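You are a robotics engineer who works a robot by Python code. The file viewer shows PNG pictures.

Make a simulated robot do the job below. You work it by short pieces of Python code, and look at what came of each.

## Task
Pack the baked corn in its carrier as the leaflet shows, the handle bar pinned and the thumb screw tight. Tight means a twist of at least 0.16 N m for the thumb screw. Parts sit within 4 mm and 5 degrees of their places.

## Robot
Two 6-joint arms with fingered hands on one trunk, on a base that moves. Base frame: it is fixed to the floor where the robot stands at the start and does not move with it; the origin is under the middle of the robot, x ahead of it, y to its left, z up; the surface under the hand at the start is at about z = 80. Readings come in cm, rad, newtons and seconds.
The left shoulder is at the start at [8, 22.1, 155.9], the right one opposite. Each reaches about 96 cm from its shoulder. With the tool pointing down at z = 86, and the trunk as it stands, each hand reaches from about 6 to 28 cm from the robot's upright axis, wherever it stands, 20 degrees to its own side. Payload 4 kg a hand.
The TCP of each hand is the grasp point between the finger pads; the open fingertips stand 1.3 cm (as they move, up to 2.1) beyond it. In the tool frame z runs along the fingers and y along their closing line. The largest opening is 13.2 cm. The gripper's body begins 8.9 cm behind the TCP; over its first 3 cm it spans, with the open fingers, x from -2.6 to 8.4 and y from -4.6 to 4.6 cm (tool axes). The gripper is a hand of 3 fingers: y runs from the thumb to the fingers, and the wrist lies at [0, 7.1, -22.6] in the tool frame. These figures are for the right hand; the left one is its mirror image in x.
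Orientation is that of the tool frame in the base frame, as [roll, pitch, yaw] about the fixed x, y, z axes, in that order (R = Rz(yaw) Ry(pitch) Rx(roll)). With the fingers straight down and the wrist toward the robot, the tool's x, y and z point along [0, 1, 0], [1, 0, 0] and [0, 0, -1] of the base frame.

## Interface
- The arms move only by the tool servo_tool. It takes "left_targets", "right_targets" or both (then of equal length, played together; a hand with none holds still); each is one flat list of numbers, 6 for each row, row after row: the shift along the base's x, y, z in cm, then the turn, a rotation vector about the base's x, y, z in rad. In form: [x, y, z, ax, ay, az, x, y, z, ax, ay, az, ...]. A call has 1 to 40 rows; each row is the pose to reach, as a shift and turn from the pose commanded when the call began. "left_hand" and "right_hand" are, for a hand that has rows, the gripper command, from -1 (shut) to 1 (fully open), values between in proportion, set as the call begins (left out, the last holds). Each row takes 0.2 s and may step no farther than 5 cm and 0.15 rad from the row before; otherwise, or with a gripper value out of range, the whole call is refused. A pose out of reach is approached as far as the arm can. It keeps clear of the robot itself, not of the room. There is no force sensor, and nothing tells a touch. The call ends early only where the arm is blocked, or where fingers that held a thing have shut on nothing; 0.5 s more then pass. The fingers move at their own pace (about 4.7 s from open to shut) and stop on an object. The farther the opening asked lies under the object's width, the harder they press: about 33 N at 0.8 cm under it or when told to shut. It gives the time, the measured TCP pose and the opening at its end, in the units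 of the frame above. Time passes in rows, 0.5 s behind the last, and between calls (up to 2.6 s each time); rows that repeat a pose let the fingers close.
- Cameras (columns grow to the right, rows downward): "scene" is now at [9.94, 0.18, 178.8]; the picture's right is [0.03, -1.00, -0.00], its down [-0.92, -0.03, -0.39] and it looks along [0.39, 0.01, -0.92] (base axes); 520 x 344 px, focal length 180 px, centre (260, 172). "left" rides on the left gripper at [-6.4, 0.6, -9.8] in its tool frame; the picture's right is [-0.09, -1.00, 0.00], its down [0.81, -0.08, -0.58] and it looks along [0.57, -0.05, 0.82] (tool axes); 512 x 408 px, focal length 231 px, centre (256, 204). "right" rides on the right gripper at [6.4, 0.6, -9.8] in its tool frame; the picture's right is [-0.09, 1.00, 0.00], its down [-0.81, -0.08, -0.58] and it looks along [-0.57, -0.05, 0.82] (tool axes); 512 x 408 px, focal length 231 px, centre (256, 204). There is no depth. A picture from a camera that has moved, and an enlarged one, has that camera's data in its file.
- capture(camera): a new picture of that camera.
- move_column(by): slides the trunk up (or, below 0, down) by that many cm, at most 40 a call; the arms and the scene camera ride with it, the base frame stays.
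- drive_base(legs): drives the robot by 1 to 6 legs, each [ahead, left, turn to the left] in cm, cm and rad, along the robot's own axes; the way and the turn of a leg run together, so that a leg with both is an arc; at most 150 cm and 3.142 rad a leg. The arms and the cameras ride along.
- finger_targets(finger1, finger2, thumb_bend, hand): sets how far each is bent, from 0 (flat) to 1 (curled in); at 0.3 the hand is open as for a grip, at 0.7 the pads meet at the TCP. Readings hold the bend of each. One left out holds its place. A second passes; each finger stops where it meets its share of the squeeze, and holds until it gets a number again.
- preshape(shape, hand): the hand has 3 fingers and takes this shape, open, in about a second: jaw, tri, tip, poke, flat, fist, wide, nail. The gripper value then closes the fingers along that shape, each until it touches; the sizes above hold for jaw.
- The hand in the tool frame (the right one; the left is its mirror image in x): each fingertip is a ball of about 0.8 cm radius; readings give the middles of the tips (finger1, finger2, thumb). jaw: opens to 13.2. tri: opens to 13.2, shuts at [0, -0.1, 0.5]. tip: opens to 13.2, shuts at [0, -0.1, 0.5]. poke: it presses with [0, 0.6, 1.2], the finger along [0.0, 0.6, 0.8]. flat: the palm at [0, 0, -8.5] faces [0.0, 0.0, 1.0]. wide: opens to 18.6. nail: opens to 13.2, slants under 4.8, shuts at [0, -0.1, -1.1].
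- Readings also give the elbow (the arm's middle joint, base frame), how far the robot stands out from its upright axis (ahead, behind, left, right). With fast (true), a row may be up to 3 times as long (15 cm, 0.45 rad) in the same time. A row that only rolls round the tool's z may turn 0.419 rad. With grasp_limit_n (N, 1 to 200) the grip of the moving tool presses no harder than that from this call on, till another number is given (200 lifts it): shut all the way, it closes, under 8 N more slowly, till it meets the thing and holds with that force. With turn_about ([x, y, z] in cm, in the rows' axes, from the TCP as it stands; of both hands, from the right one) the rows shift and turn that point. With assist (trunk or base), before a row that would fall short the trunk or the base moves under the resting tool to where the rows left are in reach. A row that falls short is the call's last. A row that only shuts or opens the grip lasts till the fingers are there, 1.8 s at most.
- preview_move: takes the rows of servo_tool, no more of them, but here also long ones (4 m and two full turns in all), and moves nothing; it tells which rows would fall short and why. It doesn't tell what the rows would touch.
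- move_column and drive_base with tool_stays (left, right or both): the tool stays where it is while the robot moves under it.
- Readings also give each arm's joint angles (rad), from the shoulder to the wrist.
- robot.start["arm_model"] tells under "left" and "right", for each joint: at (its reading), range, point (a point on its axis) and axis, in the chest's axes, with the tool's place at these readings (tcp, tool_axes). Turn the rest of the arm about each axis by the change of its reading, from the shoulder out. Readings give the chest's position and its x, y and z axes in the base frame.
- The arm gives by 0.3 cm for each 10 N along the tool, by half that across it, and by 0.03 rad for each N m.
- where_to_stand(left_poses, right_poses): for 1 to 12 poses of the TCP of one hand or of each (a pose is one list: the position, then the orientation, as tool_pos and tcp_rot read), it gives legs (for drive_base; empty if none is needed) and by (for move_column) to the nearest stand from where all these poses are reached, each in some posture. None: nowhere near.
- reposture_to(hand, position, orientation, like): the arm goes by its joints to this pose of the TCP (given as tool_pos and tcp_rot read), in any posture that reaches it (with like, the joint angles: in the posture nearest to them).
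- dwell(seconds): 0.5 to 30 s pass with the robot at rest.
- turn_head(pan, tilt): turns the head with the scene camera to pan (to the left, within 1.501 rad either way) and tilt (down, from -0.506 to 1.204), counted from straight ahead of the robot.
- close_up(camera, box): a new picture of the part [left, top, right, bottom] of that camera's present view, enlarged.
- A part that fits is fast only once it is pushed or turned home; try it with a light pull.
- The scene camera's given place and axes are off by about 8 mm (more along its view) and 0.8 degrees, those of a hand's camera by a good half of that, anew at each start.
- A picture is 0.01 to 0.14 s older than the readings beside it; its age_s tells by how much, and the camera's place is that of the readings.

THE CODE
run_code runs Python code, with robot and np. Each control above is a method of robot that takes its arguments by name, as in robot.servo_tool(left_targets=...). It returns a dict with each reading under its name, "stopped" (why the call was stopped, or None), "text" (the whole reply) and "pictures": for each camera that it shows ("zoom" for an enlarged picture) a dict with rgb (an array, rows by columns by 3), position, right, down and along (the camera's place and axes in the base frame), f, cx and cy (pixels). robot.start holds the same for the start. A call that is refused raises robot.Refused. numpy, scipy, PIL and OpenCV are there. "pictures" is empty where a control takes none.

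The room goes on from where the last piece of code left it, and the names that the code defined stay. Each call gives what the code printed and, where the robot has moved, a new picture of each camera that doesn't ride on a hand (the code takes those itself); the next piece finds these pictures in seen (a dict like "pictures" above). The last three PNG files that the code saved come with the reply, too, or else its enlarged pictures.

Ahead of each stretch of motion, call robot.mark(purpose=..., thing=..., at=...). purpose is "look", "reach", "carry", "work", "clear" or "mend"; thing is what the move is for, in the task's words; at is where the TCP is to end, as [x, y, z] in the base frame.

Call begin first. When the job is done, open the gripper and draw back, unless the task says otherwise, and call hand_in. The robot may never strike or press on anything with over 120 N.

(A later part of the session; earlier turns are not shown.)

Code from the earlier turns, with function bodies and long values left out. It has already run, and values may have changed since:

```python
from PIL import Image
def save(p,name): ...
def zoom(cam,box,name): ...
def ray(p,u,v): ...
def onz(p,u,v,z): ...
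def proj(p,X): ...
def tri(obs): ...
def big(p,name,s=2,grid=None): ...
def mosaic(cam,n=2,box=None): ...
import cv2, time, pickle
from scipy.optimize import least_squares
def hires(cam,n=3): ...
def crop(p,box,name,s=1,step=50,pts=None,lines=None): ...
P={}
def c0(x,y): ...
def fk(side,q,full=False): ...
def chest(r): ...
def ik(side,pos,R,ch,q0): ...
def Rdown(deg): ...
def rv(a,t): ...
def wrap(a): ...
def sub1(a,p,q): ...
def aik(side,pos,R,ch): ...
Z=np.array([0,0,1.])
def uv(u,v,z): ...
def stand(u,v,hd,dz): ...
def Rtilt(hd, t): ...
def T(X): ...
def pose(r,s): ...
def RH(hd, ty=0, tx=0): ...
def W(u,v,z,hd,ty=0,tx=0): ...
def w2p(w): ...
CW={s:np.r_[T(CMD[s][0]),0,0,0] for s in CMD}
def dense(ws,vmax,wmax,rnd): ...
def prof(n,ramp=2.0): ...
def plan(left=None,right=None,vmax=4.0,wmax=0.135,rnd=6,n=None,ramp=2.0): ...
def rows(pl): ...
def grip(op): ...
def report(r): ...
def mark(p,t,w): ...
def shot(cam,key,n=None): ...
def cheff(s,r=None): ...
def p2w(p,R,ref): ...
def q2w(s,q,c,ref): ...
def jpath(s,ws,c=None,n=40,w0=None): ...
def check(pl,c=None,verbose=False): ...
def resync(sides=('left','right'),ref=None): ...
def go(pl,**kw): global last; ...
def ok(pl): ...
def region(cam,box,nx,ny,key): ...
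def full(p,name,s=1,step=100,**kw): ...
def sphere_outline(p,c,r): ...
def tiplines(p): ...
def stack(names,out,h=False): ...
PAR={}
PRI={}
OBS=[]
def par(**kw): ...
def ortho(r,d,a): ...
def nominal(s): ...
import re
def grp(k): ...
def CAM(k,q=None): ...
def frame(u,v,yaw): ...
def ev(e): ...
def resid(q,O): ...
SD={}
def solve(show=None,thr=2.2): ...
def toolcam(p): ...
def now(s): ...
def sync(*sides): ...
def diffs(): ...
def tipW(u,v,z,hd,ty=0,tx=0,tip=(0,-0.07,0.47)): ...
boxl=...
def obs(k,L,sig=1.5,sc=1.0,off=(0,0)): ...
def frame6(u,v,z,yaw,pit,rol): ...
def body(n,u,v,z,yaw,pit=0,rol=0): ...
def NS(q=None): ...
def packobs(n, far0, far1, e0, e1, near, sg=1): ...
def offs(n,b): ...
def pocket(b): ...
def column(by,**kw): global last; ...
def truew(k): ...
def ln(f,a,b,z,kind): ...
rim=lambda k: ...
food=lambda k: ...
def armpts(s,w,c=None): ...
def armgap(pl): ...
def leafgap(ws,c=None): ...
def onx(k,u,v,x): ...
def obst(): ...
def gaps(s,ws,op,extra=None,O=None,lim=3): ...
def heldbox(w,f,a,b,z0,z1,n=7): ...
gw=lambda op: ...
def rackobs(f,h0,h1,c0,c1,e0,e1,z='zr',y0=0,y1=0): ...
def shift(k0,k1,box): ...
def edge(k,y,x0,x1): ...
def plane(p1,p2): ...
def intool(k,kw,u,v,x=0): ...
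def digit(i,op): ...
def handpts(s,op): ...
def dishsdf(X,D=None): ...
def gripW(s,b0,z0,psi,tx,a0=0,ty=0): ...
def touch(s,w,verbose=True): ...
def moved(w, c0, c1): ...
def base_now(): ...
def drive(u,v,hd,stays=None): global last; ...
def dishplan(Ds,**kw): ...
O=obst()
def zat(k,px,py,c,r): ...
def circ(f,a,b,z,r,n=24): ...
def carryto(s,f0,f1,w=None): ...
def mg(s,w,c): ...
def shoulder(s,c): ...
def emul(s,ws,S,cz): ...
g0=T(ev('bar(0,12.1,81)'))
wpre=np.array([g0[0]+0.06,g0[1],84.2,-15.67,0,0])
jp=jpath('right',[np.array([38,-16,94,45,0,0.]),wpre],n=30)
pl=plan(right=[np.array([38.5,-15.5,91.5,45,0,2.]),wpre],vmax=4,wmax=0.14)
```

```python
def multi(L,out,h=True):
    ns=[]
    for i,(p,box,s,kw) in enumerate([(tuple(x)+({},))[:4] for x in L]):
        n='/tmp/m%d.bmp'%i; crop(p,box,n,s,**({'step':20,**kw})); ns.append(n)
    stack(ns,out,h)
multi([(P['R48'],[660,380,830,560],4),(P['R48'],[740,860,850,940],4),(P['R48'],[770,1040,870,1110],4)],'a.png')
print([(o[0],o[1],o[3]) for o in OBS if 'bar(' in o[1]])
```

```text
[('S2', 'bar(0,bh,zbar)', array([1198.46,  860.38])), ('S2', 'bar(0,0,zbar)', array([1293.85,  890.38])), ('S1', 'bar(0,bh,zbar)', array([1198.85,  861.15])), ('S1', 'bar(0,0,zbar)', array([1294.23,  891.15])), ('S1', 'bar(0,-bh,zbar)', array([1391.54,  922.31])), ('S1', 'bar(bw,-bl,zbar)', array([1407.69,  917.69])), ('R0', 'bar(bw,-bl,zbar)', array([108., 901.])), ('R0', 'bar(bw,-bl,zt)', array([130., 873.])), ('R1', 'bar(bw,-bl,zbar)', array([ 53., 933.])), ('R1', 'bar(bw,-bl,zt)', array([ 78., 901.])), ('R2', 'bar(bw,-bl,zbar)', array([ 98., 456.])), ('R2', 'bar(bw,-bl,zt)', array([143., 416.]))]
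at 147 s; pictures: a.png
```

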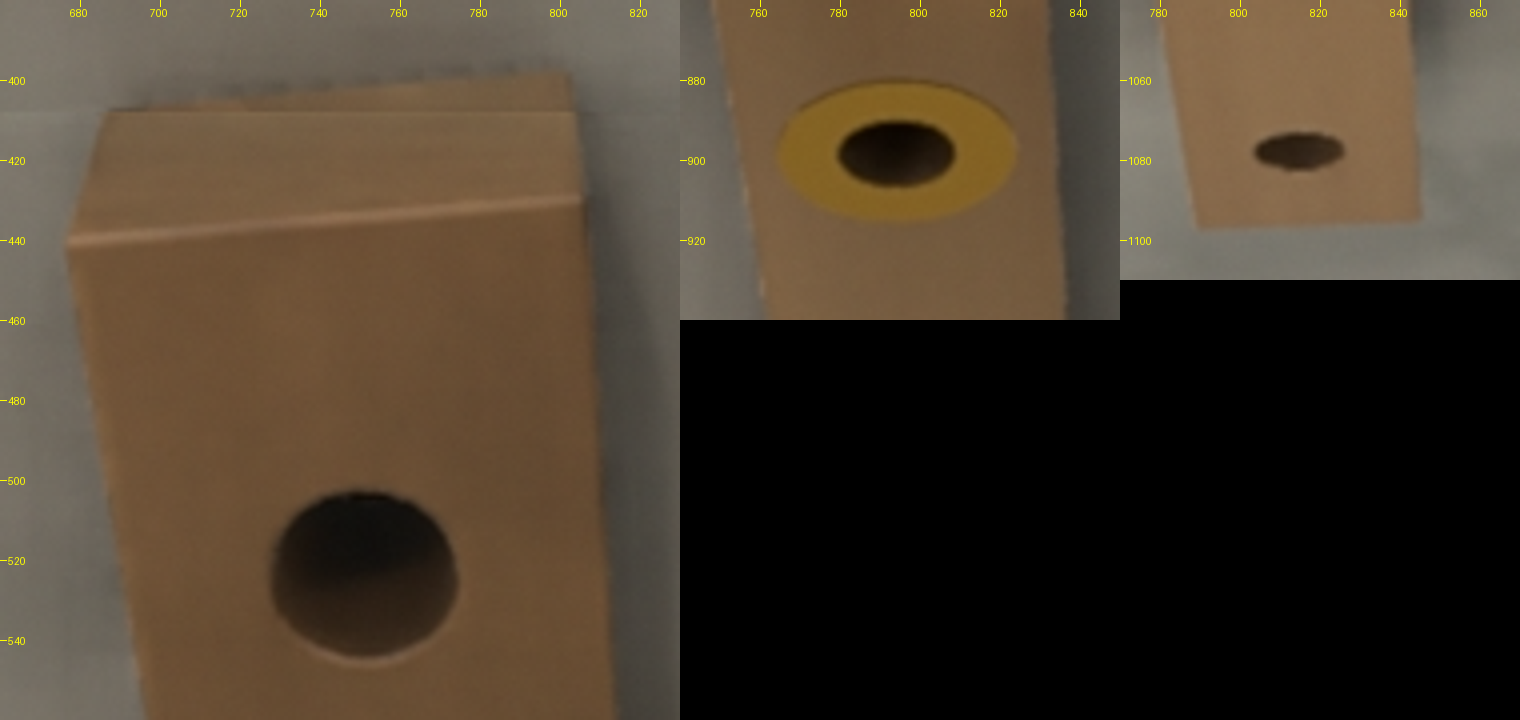

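```python
obs('R48',[('bar(-bw,bl,zbar)',65,242),('bar(bw,bl,zbar)',584,199),('bar(-bw,bl,zt)',109,108),('bar(bw,bl,zt)',571,70),('bar(0,bh,zbar)',364,574)],1.0,4,(660,380))
obs('R48',[('bar(0,0,zbar)',897-680,153)],1.0,4,(740,860))
obs('R48',[('bar(0,-bh,zbar)',1299-1120,151),('bar(-bw,-bl,zbar)',1198-1120,231),('bar(bw,-bl,zbar)',1423-1120,222)],1.0,4,(770,1040))
obs('R48',[('car(-A,-B,zt)',1471,778,3),('car(-A,-B,zb)',1507,812,3)])
body('l47',63.1,-7.35,90.2,0.5); f='l47'
obs('S47car',[('bar(0,bh,zbar)',854,1056),('bar(0,-bh,zbar)',1339.5,861),('bar(-bw,-bl,zbar)',1387,870),('car(A,wb,zu)',318,131),('car(A,-wb,zu)',435,93),('car(Ai,-wb,zu)',447,119),('car(-Ai,wb,zu)',513,547),('car(-Ai,-wb,zu)',639,499),('car(-A,-wb,zu)',654,531),('car(-da,db,zd)',238,674),('car(da,db,zd)',140,427),('car(A,B,zb)',81,445),('car(-A,-B,zb)',881,605),('l47(0,0,zknob-zlid)',476,415),
  (ln(f,'La','Lb',0,'F'),200,346),(ln(f,'La','Lb',0,'F'),580,207),(ln(f,'La','Lb',0,'R'),680,236),(ln(f,'La','Lb',0,'R'),755,380),(ln(f,'La','Lb',0,'L'),160,434),(ln(f,'La','Lb',0,'L'),255,660)],1.8,0.8)
obs('L47',[('car(-A,wb,zu)',624,97),('car(-A,-wb,zu)',520.5,171),('car(-Ai,-wb,zu)',536,221),('car(-Ai,wb,zu)',639,160),('car(Ai,-wb,zu)',695,733),('car(A,-wb,zu)',703,760),('car(A,wb,zu)',801,786),('car(-da,db,zd)',1167,159),('car(da,db,zd)',1186,575),('car(A,B,zb)',1287,612),('l47(0,0,zknob-zlid)',797,451,3),
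  (ln(f,'La','Lb',0,'F'),740,623),(ln(f,'La','Lb',0,'F'),960,636),(ln(f,'La','Lb',0,'R'),615,372),(ln(f,'La','Lb',0,'R'),672,555),(ln(f,'La','Lb',0,'N'),635,272),(ln(f,'La','Lb',0,'N'),1010,100)],1.8)
obs('R46',[('car(-A,wb,zu)',1337,272),('car(-Ai,wb,zu)',1256,322),('car(-Ai,-wb,zu)',1180,33),('car(A,-wb,zu)',344,647),('car(da,-db,zd)',275,76),('car(-Ai,-sw,s0)',1108,120),('car(-Ai,-sw,s1)',1149,120),('car(-Ai,sw,s0)',1143,231),('car(-Ai,sw,s1)',1184,243),('l47(0,0,zknob-zlid)',762.5,383,2),
  (ln(f,'La','Lb',0,'F'),335,284),(ln(f,'La','Lb',0,'F'),710,663),(ln(f,'La','Lb',0,'R'),402,0),(ln(f,'La','Lb',0,'R'),312,105),(ln(f,'La','Lb',0,'N'),950,0),(ln(f,'La','Lb',0,'N'),1122,410),(ln(f,'La','Lb',0,'L'),830,672),(ln(f,'La','Lb',0,'L'),895,637)],1.8)
import time; t0=time.time(); solve('^(bar|bw|bl$|bh|zbar|l47|car|sw|s0|s1|zt$|R48)',3); print(truew('R48'),CW['right'],time.time()-t0)
```

```text
rms 0.5397568476032052
  big L34 (d34(Fa,Fb,zfood-80),d34(Fa,-Fb,zfood-80)) [-9.19  0.  ]
  big L35 (d35(Fa,Fb,zfood-80),d35(Fa,-Fb,zfood-80)) [-9.17  0.  ]
zt=80.08(0.06); car_u=63.12(0.02); car_v=-7.34(0.02); car_y=0.43(0.04); sw=1.32(0.01); s0=96.51(0.05); s1=98.46(0.05); bar_u=31.31(0.04); bar_v=-25.51(0.04); bar_y=-0.77(0.09); bw=1.18(0.01); bl=14.47(0.03); bh=12.66(0.03); zbar=81.89(0.06); R48_t0=-0.02(0.05); R48_r0=-0.0004(0.0014); R48_t1=0.02(0.05); R48_r1=-0.0003(0.0016); R48_t2=0.02(0.05); R48_r2=0.0005(0.0015); l47_u=63.09(0.04); l47_v=-7.27(0.03); l47_z=90.20(0.08); l47_y=1.02(0.15); l47_p=-0.34(0.40); l47_r=0.11(0.24)
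[ 31.62 -13.35  84.06 -15.37  -0.09  -0.32] [ 31.53 -13.4   84.2  -15.67   0.     0.  ] 68.39919519424438
at 147 s; pictures: none, as the robot has not moved
```

```python
def lsolve(keys,free,thr=2.5,quiet=False):
    ob=[o for o in OBS if o[0] in keys]; gs={grp(k) for k in keys}
    names=[n for n in PAR if re.search(free,n) or n.split('_')[0] in gs]
    x0=np.array([PAR[n] for n in names],float); mu=np.array([PRI[n][0] for n in names]); sg=np.array([PRI[n][1] for n in names])
    fn=lambda x: np.r_[resid({**PAR,**dict(zip(names,x))},ob).ravel(),(x-mu)/sg]
    s=least_squares(fn,x0,x_scale=np.minimum(sg,0.3),loss='soft_l1',f_scale=2.0,max_nfev=40)
    PAR.update(zip(names,s.x)); C=np.linalg.inv(s.jac.T@s.jac); SD.update(zip(names,np.sqrt(np.diag(C)))); lsolve.C=(names,C)
    R=resid(PAR,ob); print('rms %.2f'%np.sqrt((R**2).mean()))
    for o,r in zip(ob,R):
        if np.abs(r).max()>thr: print('  big',o[0],o[1],r*o[4])
    if not quiet: print('; '.join('%s=%.2f(%.2f)'%(n,PAR[n],SD[n]) for n in names if re.search(free,n)))
wg=np.array([31.43,-13.46,81.63,-16.05,0,2.0])
pl=plan(right=[wg],vmax=1.2)
if ok(pl):
    r=go(pl,right_hand=grip(3.4))
    if not r['bad']:
        shot('right','R49')
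        r=go({'right':[CW['right']]},right_hand=-1)
        shot('right','R50'); print(r['right_fingertips'])
        Image.fromarray(np.hstack([P['R49']['rgb'][400:1224,400:1150],P['R50']['rgb'][400:1224,400:1150]])).save('a.png')
```

```text
right 5 rows; min margin 0.07 min reach 9.8 max dq 0.04 end q [-0.23 -0.09  0.    1.27 -0.11 -1.83 -0.17]
left uvz [ 62.89   4.68 109.44] err [-0.19  0.13  0.14] rot err(mrad) [7.7 1.  1.6] open 7.15 [0.48, 0.48, 0.48]
right uvz [ 31.51 -13.37  81.58] err [ 0.08  0.09 -0.05] rot err(mrad) [1.1 6.3 4.3] open 3.32 [0.6, 0.6, 0.6]
t 148.3 stopped None chest [12.98, 12.82, 158.71]
   right joints allow a turn about the tool's z of : [3.142, -2.618]
left uvz [ 62.9    4.68 109.44] err [-0.18  0.13  0.14] rot err(mrad) [7.7 1.  1.6] open 7.15 [0.48, 0.48, 0.48]
right uvz [ 31.57 -13.41  81.51] err [ 0.14  0.05 -0.12] rot err(mrad) [1.1 6.3 4.3] open 2.11 [0.65, 0.65, 0.63]
t 149.9 stopped None chest [12.99, 12.82, 158.7]
   right joints allow a turn about the tool's z of : [3.142, -2.618]
[[1.13, 1.73, 0.42], [-1.26, 1.68, 0.49], [-0.07, -1.71, 0.29]]
at 150 s; pictures: scene, a.png
```

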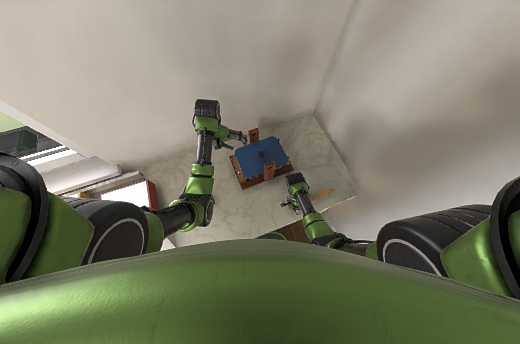

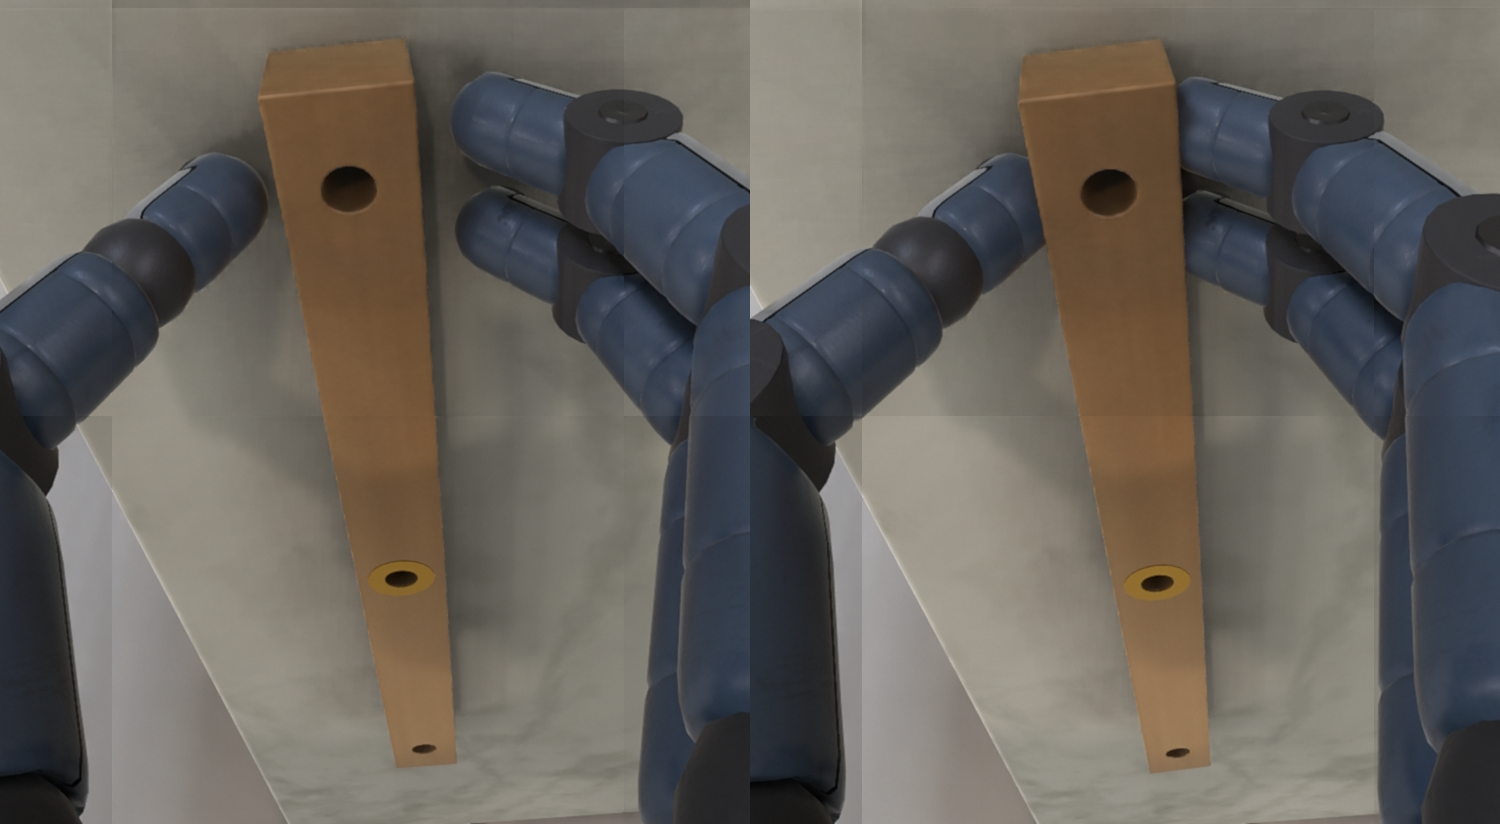

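```python
w1=np.array([31,-13.3,84,-13,0,2.])
pl=plan(right=[w1],vmax=1.0,wmax=0.03)
if ok(pl):
    mark('carry','handle bar',[23.5,-7.7,98]); r=go(pl); print(r['right_fingertips'])
    shot('right','R51')
    Image.fromarray(np.hstack([P['R50']['rgb'][400:1224,400:1150],P['R51']['rgb'][400:1224,400:1150]])).save('a.png')
```

```text
right 5 rows; min margin 0.10 min reach 9.9 max dq 0.04 end q [-0.24 -0.13  0.    1.38 -0.14 -1.9  -0.22]
left uvz [ 62.9    4.67 109.43] err [-0.17  0.12  0.13] rot err(mrad) [7.7 1.  1.6] open 7.15 [0.48, 0.48, 0.48]
right uvz [ 31.12 -13.31  83.84] err [ 0.12 -0.01 -0.16] rot err(mrad) [4.7 7.5 5.1] open 2.08 [0.65, 0.65, 0.63]
t 151.4 stopped None chest [12.98, 12.81, 158.7]
   right joints allow a turn about the tool's z of : [3.142, -2.618]
[[1.13, 1.73, 0.42], [-1.26, 1.68, 0.49], [-0.07, -1.71, 0.29]]
at 151 s; pictures: scene, a.png
```

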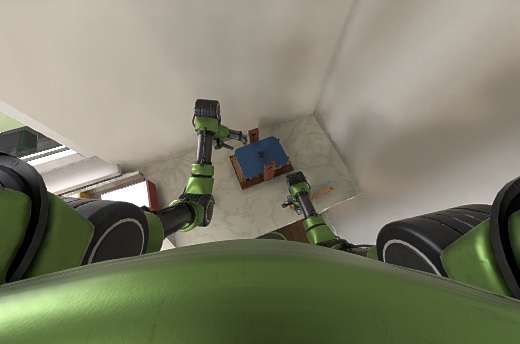

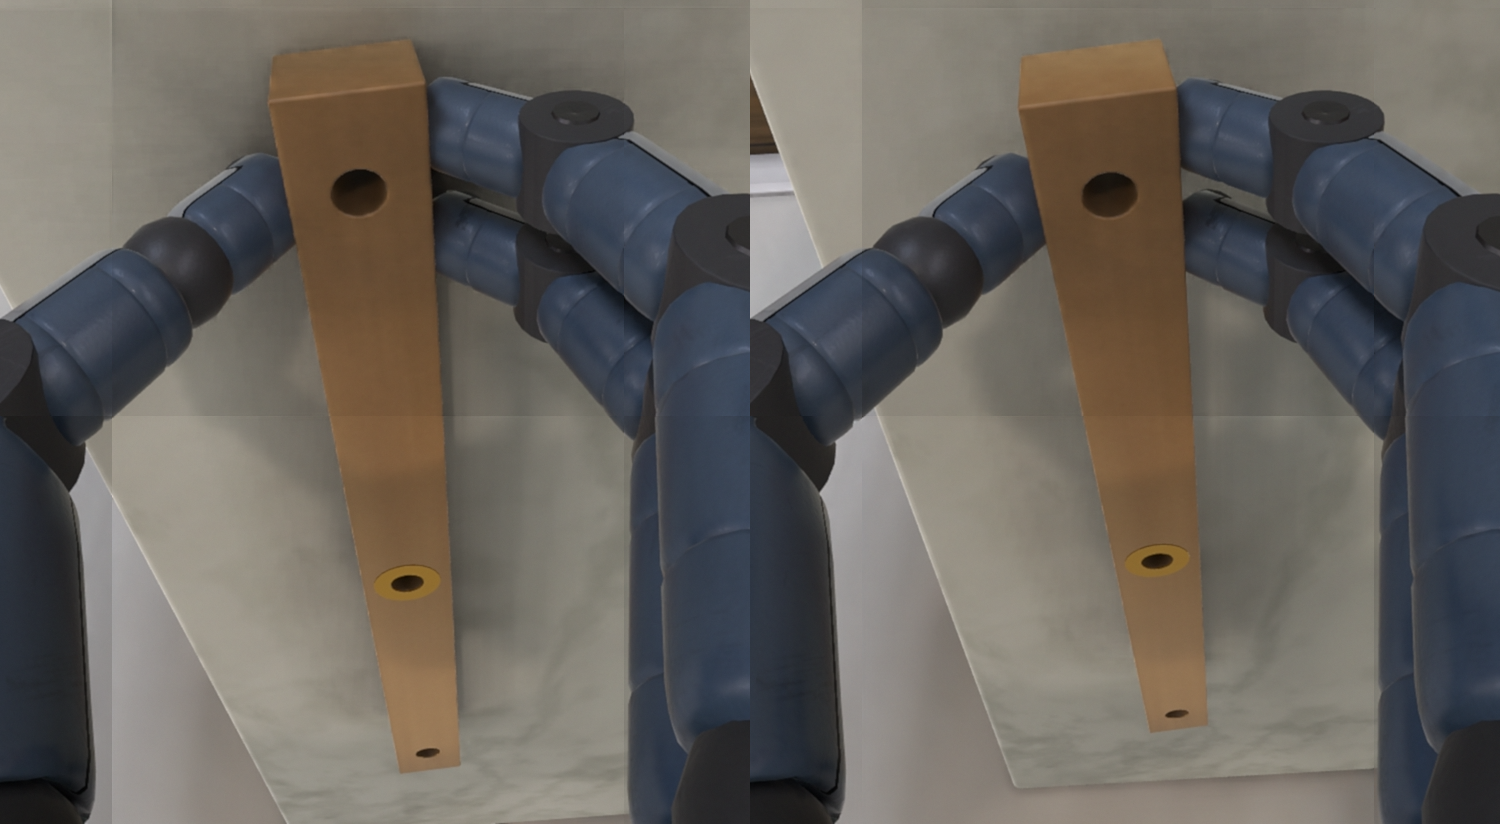

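```python
from scipy.ndimage import map_coordinates, gaussian_filter1d
def edgepts(k,A_,B_,ts,w=5,L=4,minG=2.0):
    c=CAM(k); im=P[k]['rgb'].astype(float); H_,W_=im.shape[:2]; out=[]
    for t in ts:
        X=A_+(B_-A_)*t
        if (X-c['position'])@c['along']<1: continue
        q=proj(c,X); d=proj(c,X+(B_-A_)*1e-3)-q; d/=np.linalg.norm(d); n=np.array([-d[1],d[0]])
        s=np.arange(-w-2,w+2.01,0.25); l=np.arange(-L,L+.1,1.)
        G=q+s[:,None,None]*n+l[None,:,None]*d-0.5
        if G.min()<0 or G[...,0].max()>W_-1 or G[...,1].max()>H_-1: continue
        pr=np.stack([map_coordinates(im[...,j],[G[...,1],G[...,0]],order=1).mean(1) for j in range(3)],1)
        g=np.linalg.norm(gaussian_filter1d(pr,3,axis=0,order=1),axis=1)*4; g2=g[8:-8]; i=g2.argmax()
        if 0<i<len(g2)-1 and g2[i]>minG: out.append(q+n*s[8+i])
    return out
def blob(k,X,r):
    c=CAM(k); q=proj(c,X); rp=r*c['f']/((X-c['position'])@c['along']); im=P[k]['rgb'].astype(float)[...,0]
    x0,y0=int(q[0]-2.2*rp),int(q[1]-2.2*rp); sub=im[y0:int(q[1]+2.2*rp),x0:int(q[0]+2.2*rp)]
    m=(sub<0.68*np.median(sub)).astype('uint8'); n,lab,st,ce=cv2.connectedComponentsWithStats(m)
    cand=[i for i in range(1,n) if st[i,4]>0.4*rp*rp]
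    if not cand: return None
    i=min(cand,key=lambda i:np.linalg.norm(ce[i]+[x0,y0]-q)); return ce[i]+[x0+.5,y0+.5]
def auto(k,E,w=5,sig=1.0,L=4):
    ns=NS(); names={e[0] for e in E}; OBS[:]=[o for o in OBS if not(o[0]==k and o[1] in names)]
    for e in E:
        X=eval(e[0],ns)
        if isinstance(X,tuple): obs(k,[(e[0],*q) for q in edgepts(k,X[0],X[1],e[1],w,L)],e[2] if len(e)>2 else sig)
        else:
            q=blob(k,X,e[1])
            if q is not None: obs(k,[(e[0],*q)],sig)
def showobs(k,box,s,lines=None):
    return (CAM(k),box,s,{'lines':lines,'pts':[ray(CAM(k),*o[3])[0]+10*ray(CAM(k),*o[3])[1] for o in OBS if o[0]==k]})
par(bt=(1.8,0.03))
def barlines(f,dash=True):
    q=PAR; Ls=boxl(f,q['bl'],q['bw'],-q['bt']/2,q['bt']/2)+[circ(f,a*q['bh'],0,q['bt']/2,0.46) for a in (-1,0,1)]; return Ls
def barE(f,front=True,t1=0.97):
    E=[('%s(%s,0,bt/2)'%(f,a),0.46) for a in (('-bh','0','bh') if front else ('-bh','0'))]
    E+=[('(%s(-bl,%sbw,bt/2),%s(bl,%sbw,bt/2))'%(f,m,f,m),np.linspace(0.2,t1,10)) for m in ('','-')]
    E+=[('(%s(-bl,bw,-bt/2),%s(-bl,-bw,-bt/2))'%(f,f),np.linspace(.1,.9,5))]+[('(%s(-bl,%sbw,-bt/2),%s(-bl,%sbw,bt/2))'%(f,m,f,m),[.2,.5,.8]) for m in ('','-')]
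    if front: E+=[('(%s(bl,bw,bt/2),%s(bl,-bw,bt/2))'%(f,f),np.linspace(.15,.85,5))]
    return E
# body frame of the held bar: a toward its free end, b to the left of that, c up
body('b51',31.5,-25.4,82.7,-88,2.8,0)
obs('R51',[('b51(-bh,0,bt/2)',1109-750,194),('b51(0,0,bt/2)',1157-750,561),('b51(bh,0,bt/2)',1177-750,713),('b51(-bl,bw,bt/2)',1176-750,89,4),('b51(-bl,-bw,bt/2)',1019-750,108,4),('b51(-bl,bw,-bt/2)',1161-750,38,4),('b51(-bl,-bw,-bt/2)',1023-750,56,4)],1,1,(400,400))
lsolve(['R51'],'^b51'); auto('R51',barE('b51')); lsolve(['R51'],'^(b51|bw|bt|bl$)')
def inhand(k,f):
    p,R=w2p(truew(k)); return R.T@(f.o-p),R.T@f.R
o_,R_=inhand('R51',NS()['b51']); print(o_,np.round(R_,4).tolist())
multi([showobs('R51',[640,420,880,640],4,barlines(NS()['b51'])),showobs('R51',[740,930,880,1150],4)],'a.png')
```

```text
rms 0.46
b51_u=31.60(0.10); b51_v=-25.17(0.11); b51_z=82.82(0.10); b51_y=-87.50(0.14); b51_p=3.35(0.24); b51_r=-1.76(1.40)
rms 0.22
bw=1.17(0.01); bl=14.42(0.04); bt=1.80(0.03); b51_u=31.60(0.09); b51_v=-25.15(0.10); b51_z=82.85(0.11); b51_y=-87.48(0.12); b51_p=3.31(0.17); b51_r=-2.68(0.52)
[-11.97   0.01   1.02] [[-0.9986, 0.0055, -0.0529], [0.0015, 0.9972, 0.0743], [0.0531, 0.0741, -0.9958]]
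at 151 s; pictures: a.png
```

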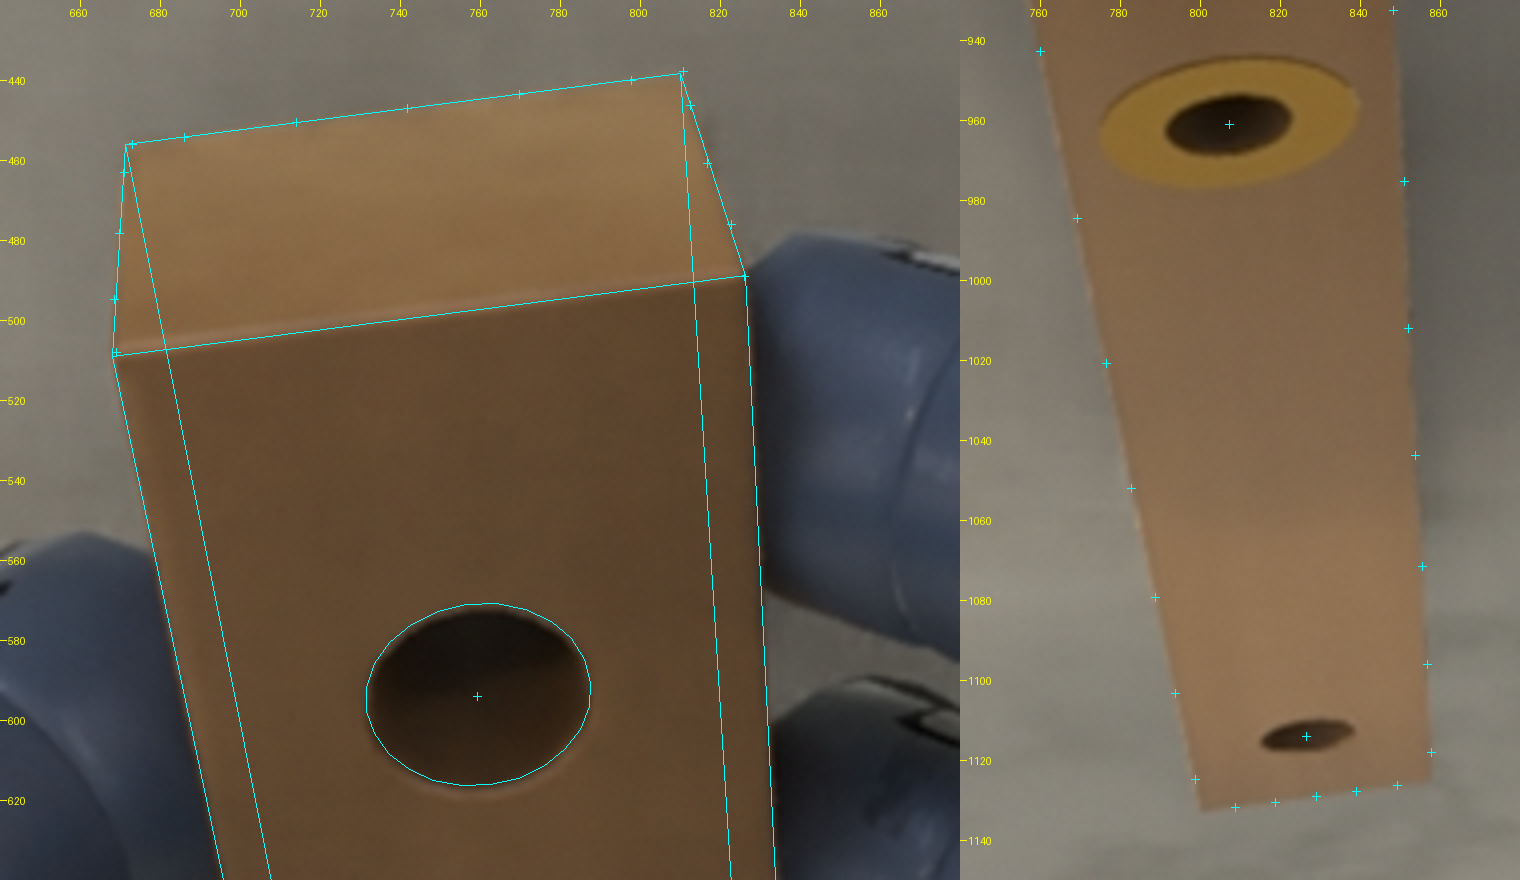

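```python
def barat(front,dv=0,dz=0,dy=0,dp=0,dr=0):
    # bar frame whose free end is at carrier-local a=front on the slots' axis
    z=(PAR['s0']+PAR['s1'])/2+dz; f=frame6(0,0,0,PAR['car_y']+dy,dp,dr); X=T(NS()['car'](front,dv,z)-f.R@[PAR['bl'],0,0]); return frame6(*X,PAR['car_y']+dy,dp,dr)
f0=NS()['b51']; HB=heldbox(CW['right'],f0,14.5,1.2,-0.9,0.9,12)
wi=carryto('right',f0,barat(-11.8-1.5)); print(wi)
O.pop('bar',0)
ws=[np.array([28,-12,87,10,wi[4]*.6,3]),np.array([25,-10,91,35,wi[4],wi[5]]),np.array([23.5,-8.7,95,58,wi[4],wi[5]]),wi]
pl=plan(right=ws,vmax=2,wmax=0.1,ramp=3)
gaps('right',pl['right'],2.1,extra=HB,O=O,lim=4)
if ok(pl) and min(aik('right',*w2p(w),cheff('right'))[0][1] for w in pl['right'])>0.04:
    r=go(pl); print(r['right_fingertips'])
    shot('right','R52'); shot('left','L52'); region('scene',[240,140,34],2,4,'S52car')
    Image.fromarray(P['L52']['rgb'][:820,300:1100]).save('a.png'); Image.fromarray(P['R52']['rgb']).save('b.png'); Image.fromarray(P['S52car']['rgb']).save('c.png')
```

```text
[23.49 -7.75 97.94 74.83  3.28  4.71]
right gaps {'table': (1.08, 1, [-26.3, 1.3, 3.0]), 'up_near': (1.36, 18, [-26.3, 1.3, 3.0])}
right 19 rows; min margin 0.09 min reach 12.3 max dq 0.07 end q [-0.76 -0.61  0.    2.16 -0.6  -1.7  -1.24]
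left uvz [ 62.89   4.65 109.43] err [-0.19  0.09  0.13] rot err(mrad) [7.7 1.  1.6] open 7.15 [0.48, 0.48, 0.48]
right uvz [23.68 -7.8  97.77] err [ 0.18 -0.05 -0.17] rot err(mrad) [-2.6  4.2 10.1] open 2.11 [0.65, 0.65, 0.63]
t 155.8 stopped None chest [12.92, 12.86, 158.63]
   right joints allow a turn about the tool's z of : [0.524, -1.222]
[[1.24, 1.59, 0.52], [-1.26, 1.68, 0.49], [-0.06, -1.74, 0.26]]
at 156 s; pictures: scene, a.png, b.png, c.png
```

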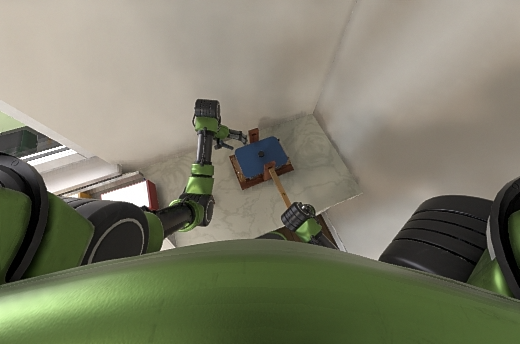

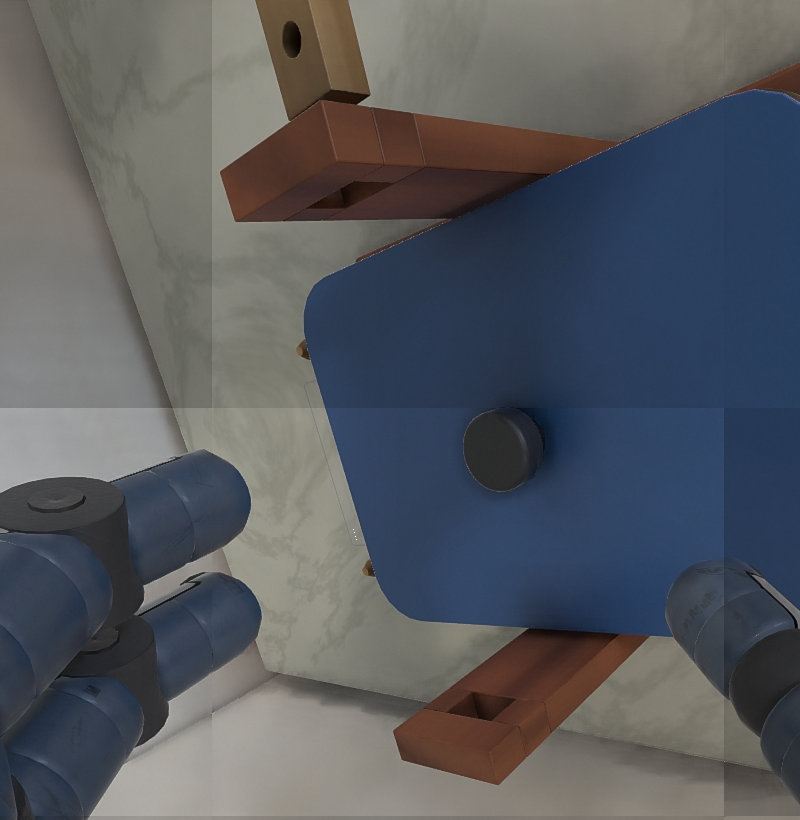

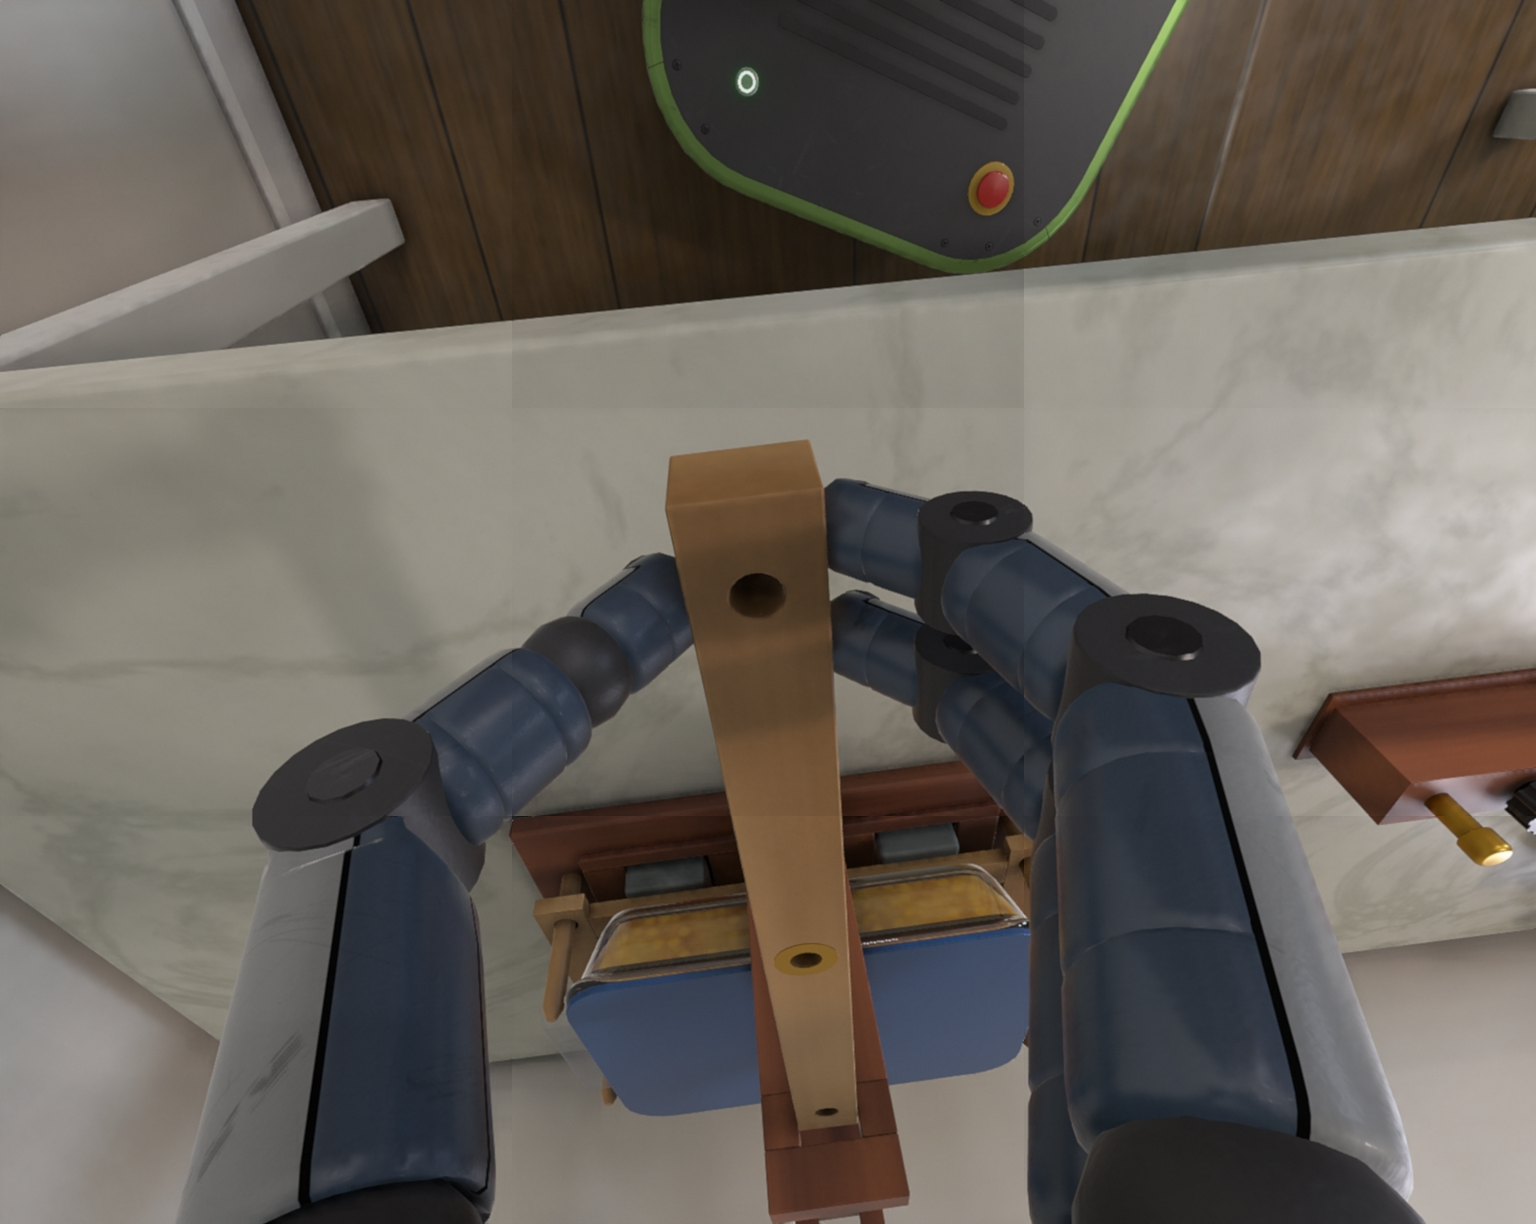

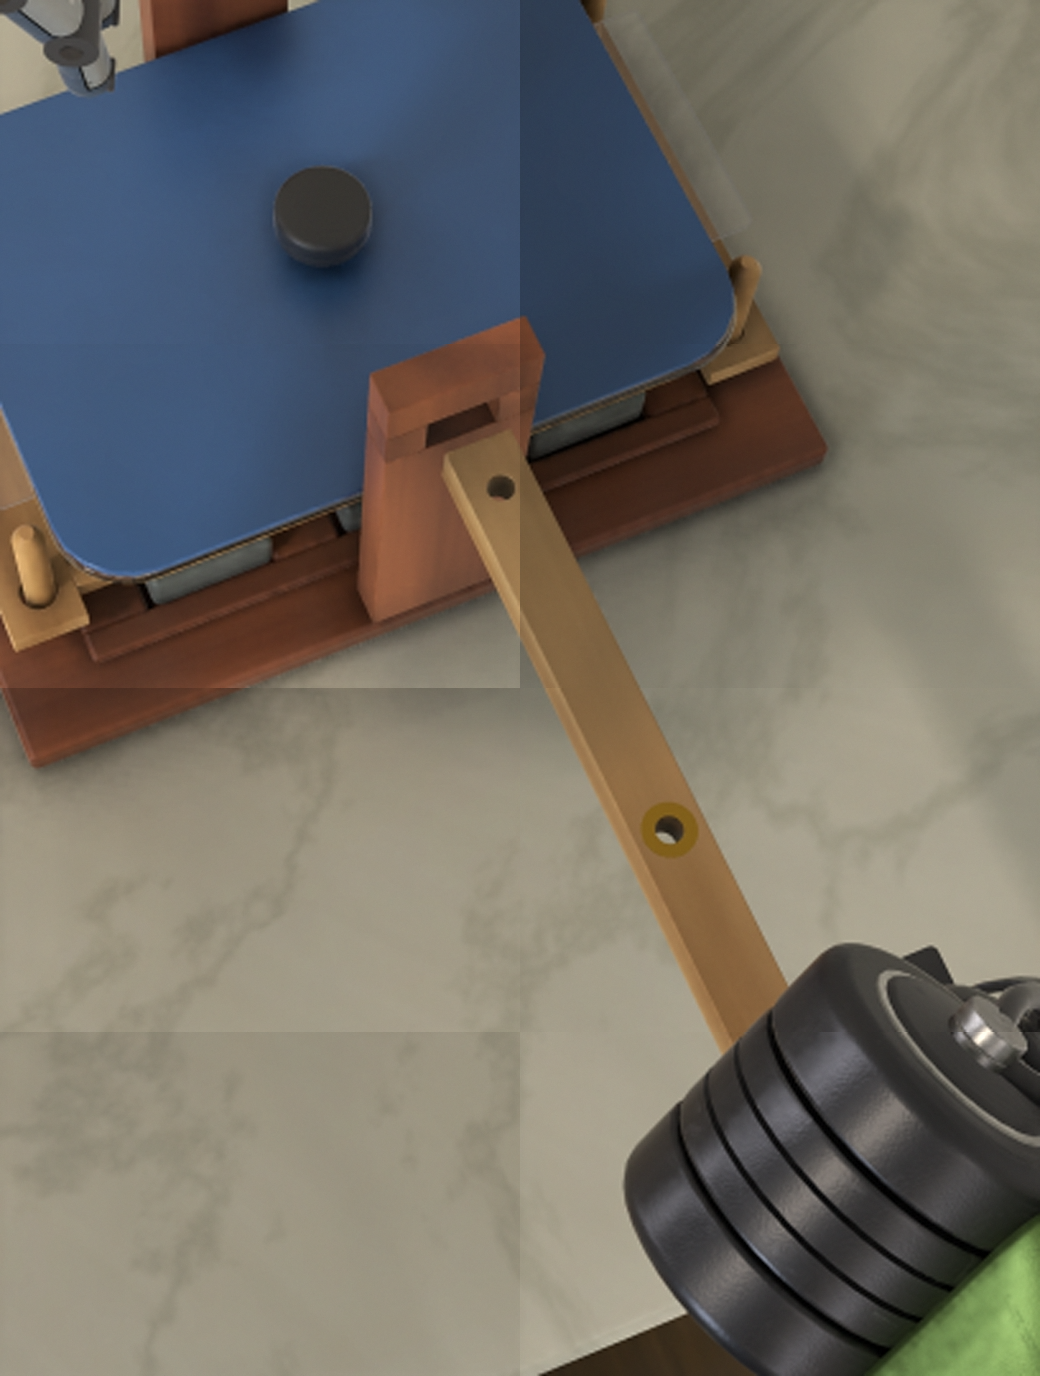

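```python
def zoom(cam,box,key):
    z=robot.close_up(camera=cam,box=[float(x) for x in box])['pictures']['zoom']; z=dict(z); z['cam']=cam; P[key]=z; return z
def zoomat(cam,k,X,key,w=85.5):
    q=proj(CAM(k),X)/3; h=w*408/512; x0=np.clip(q[0]-w/2,0,512-w); y0=np.clip(q[1]-h/2,0,408-h); return zoom(cam,[x0,y0,x0+w,y0+h],key)
def E2(a,b,ts,*s): return ('(%s,%s)'%(a,b),ts,*s)
t3=[.2,.5,.8]; t5=[.12,.3,.5,.7,.88]
def carR(n='-',full_=True):
    fa,ba=('-A','-Ai') if n=='-' else ('Ai','A')
    return [E2('car(%s,%swb,94)'%(fa,m),'car(%s,%swb,zu)'%(fa,m),t5) for m in ('','-')]+[E2('car(%s,wb,zu)'%ba,'car(%s,-wb,zu)'%ba,[.08,.4,.5,.6,.92])]
CARL=[E2('car(-A,wb,zu)','car(-A,-wb,zu)',[.5,.7,.9]),E2('car(-A,-wb,zu)','car(-Ai,-wb,zu)',t3),E2('car(-A,wb,zu)','car(-A,wb,92)',[.4,.6,.8]),E2('car(-Ai,-wb,zu)','car(-Ai,-wb,92)',[.05,.12,.7,.8]),
      E2('car(A,wb,zu)','car(A,-wb,zu)',t3),E2('car(A,-wb,zu)','car(Ai,-wb,zu)',t3),E2('car(A,wb,zu)','car(A,wb,92)',t5),E2('car(Ai,-wb,zu)','car(Ai,-wb,92)',[.05,.15,.7,.9])]
CARS=[E2('car(-Ai,wb,zu)','car(-Ai,-wb,zu)',t3,1.5),E2('car(-Ai,wb,zu)','car(-Ai,wb,92)',t3,1.5),E2('car(-Ai,-wb,zu)','car(-A,-wb,zu)',[.3,.7],1.5)]
body('b52',35.5,-7.5,97.4,0.9,0.3,0)
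obs('R52',[('b52(-bh,0,bt/2)',757.5,595),('b52(0,0,bt/2)',806,959.5),('b52(bh,0,bt/2)',826,1111.5),('b52(-bl,bw,bt/2)',824,489,4),('b52(-bl,-bw,bt/2)',666,510,4),('car(-A,wb,zu)',909,1195,3),('car(-A,-wb,zu)',770,1212,3),('car(-da,-db,zd)',554,1018,2),('blk(-kpa,-kpb,zt)',1332,692,2),('blk(ka,-kb,zk)',1377,824,2)])
obs('L52',[('car(-A,wb,zu)',323,99,3),('car(-A,-wb,zu)',220,172,3),('car(A,wb,zu)',499,786,3),('car(Ai,-wb,zu)',394,733,3),('b52(bh,0,bt/2)',291.5,39)],1,1,(300,0))
obs('S52car',[('b52(bh,0,bt/2)',501,487,1.5),('b52(0,0,bt/2)',669,829.5,1.5),('car(-da,db,zd)',26,531,2),('car(-da,-db,zd)',749,263,2)])
lsolve(['R52','L52','S52car'],'^b52')
zoomat('right','R52',ev('car(-A,0,98)'),'R52z'); zoomat('left','L52',ev('car(-A-1,0,98)'),'L52z')
def barL(f,a0,a1,hole=True):
    return [E2('%s(%s,-bw,bt/2)'%(f,a0),'%s(%s,-bw,bt/2)'%(f,a1),t5),E2('%s(%s,bw,-bt/2)'%(f,a0),'%s(%s,bw,-bt/2)'%(f,a1),t5)]+([('%s(bh,0,bt/2)'%f,0.46)] if hole else [])
auto('R52',barE('b52')+carR()); auto('L52',CARL+barL('b52',12,14.3)+[E2('b52(bl,bw,-bt/2)','b52(bl,0,-bt/2)',[.15,.3])][:0]); auto('S52car',CARS+barL('b52',-6,14,False)+[E2('b52(bl,bw,bt/2)','b52(bl,-bw,bt/2)',t3)],sig=1.5)
lsolve(['R52','L52','S52car'],'^b52')
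def incar(X):
    d=T(X)-[PAR['car_u'],PAR['car_v'],(PAR['s0']+PAR['s1'])/2]; return rv(Z,-np.radians(PAR['car_y']))@d
def barrep(n):
    f=NS()[n]; print('front',incar(f(PAR['bl'],0,0)),'mid',incar(f.o),'rear',incar(f(-PAR['bl'],0,0)),'roll %.2f'%PAR[n+'_r'])
barrep('b52'); print(inhand('R52',NS()['b52']))
def slotlines(a):
    c=NS()['car']; q=PAR; return [[c(a,b*q['sw'],q[z]) for b,z in ((1,'s0'),(1,'s1'),(-1,'s1'),(-1,'s0'),(1,'s0'))],[c(a,b*q['wb'],z) for b,z in ((1,95),(1,q['zu']),(-1,q['zu']),(-1,95))]]
Ls=barlines(NS()['b52'])+slotlines(-PAR['A'])
multi([(P['R52z'],[0,0,512,408],1.7),(P['L52z'],[0,0,512,408],1.7)],'a.png'); multi([(CAM('R52z'),[0,0,512,408],1.7,{'lines':Ls}),(CAM('L52z'),[0,0,512,408],1.7,{'lines':Ls})],'b.png')
```

```text
rms 0.44
b52_u=35.68(0.04); b52_v=-7.64(0.07); b52_z=97.39(0.06); b52_y=0.60(0.13); b52_p=0.01(0.23); b52_r=-0.16(3.92)
rms 0.44
b52_u=35.68(0.02); b52_v=-7.62(0.02); b52_z=97.39(0.03); b52_y=0.70(0.08); b52_p=0.17(0.11); b52_r=0.83(0.48)
front [-13.02  -0.01  -0.14] mid [-27.44  -0.08  -0.1 ] rear [-41.85  -0.15  -0.06] roll 0.83
(array([-11.96,  -0.01,   1.03]), array([[-1.  ,  0.01, -0.06],
       [ 0.  ,  1.  ,  0.07],
       [ 0.06,  0.07, -1.  ]]))
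at 156 s; pictures: a.png, b.png
```

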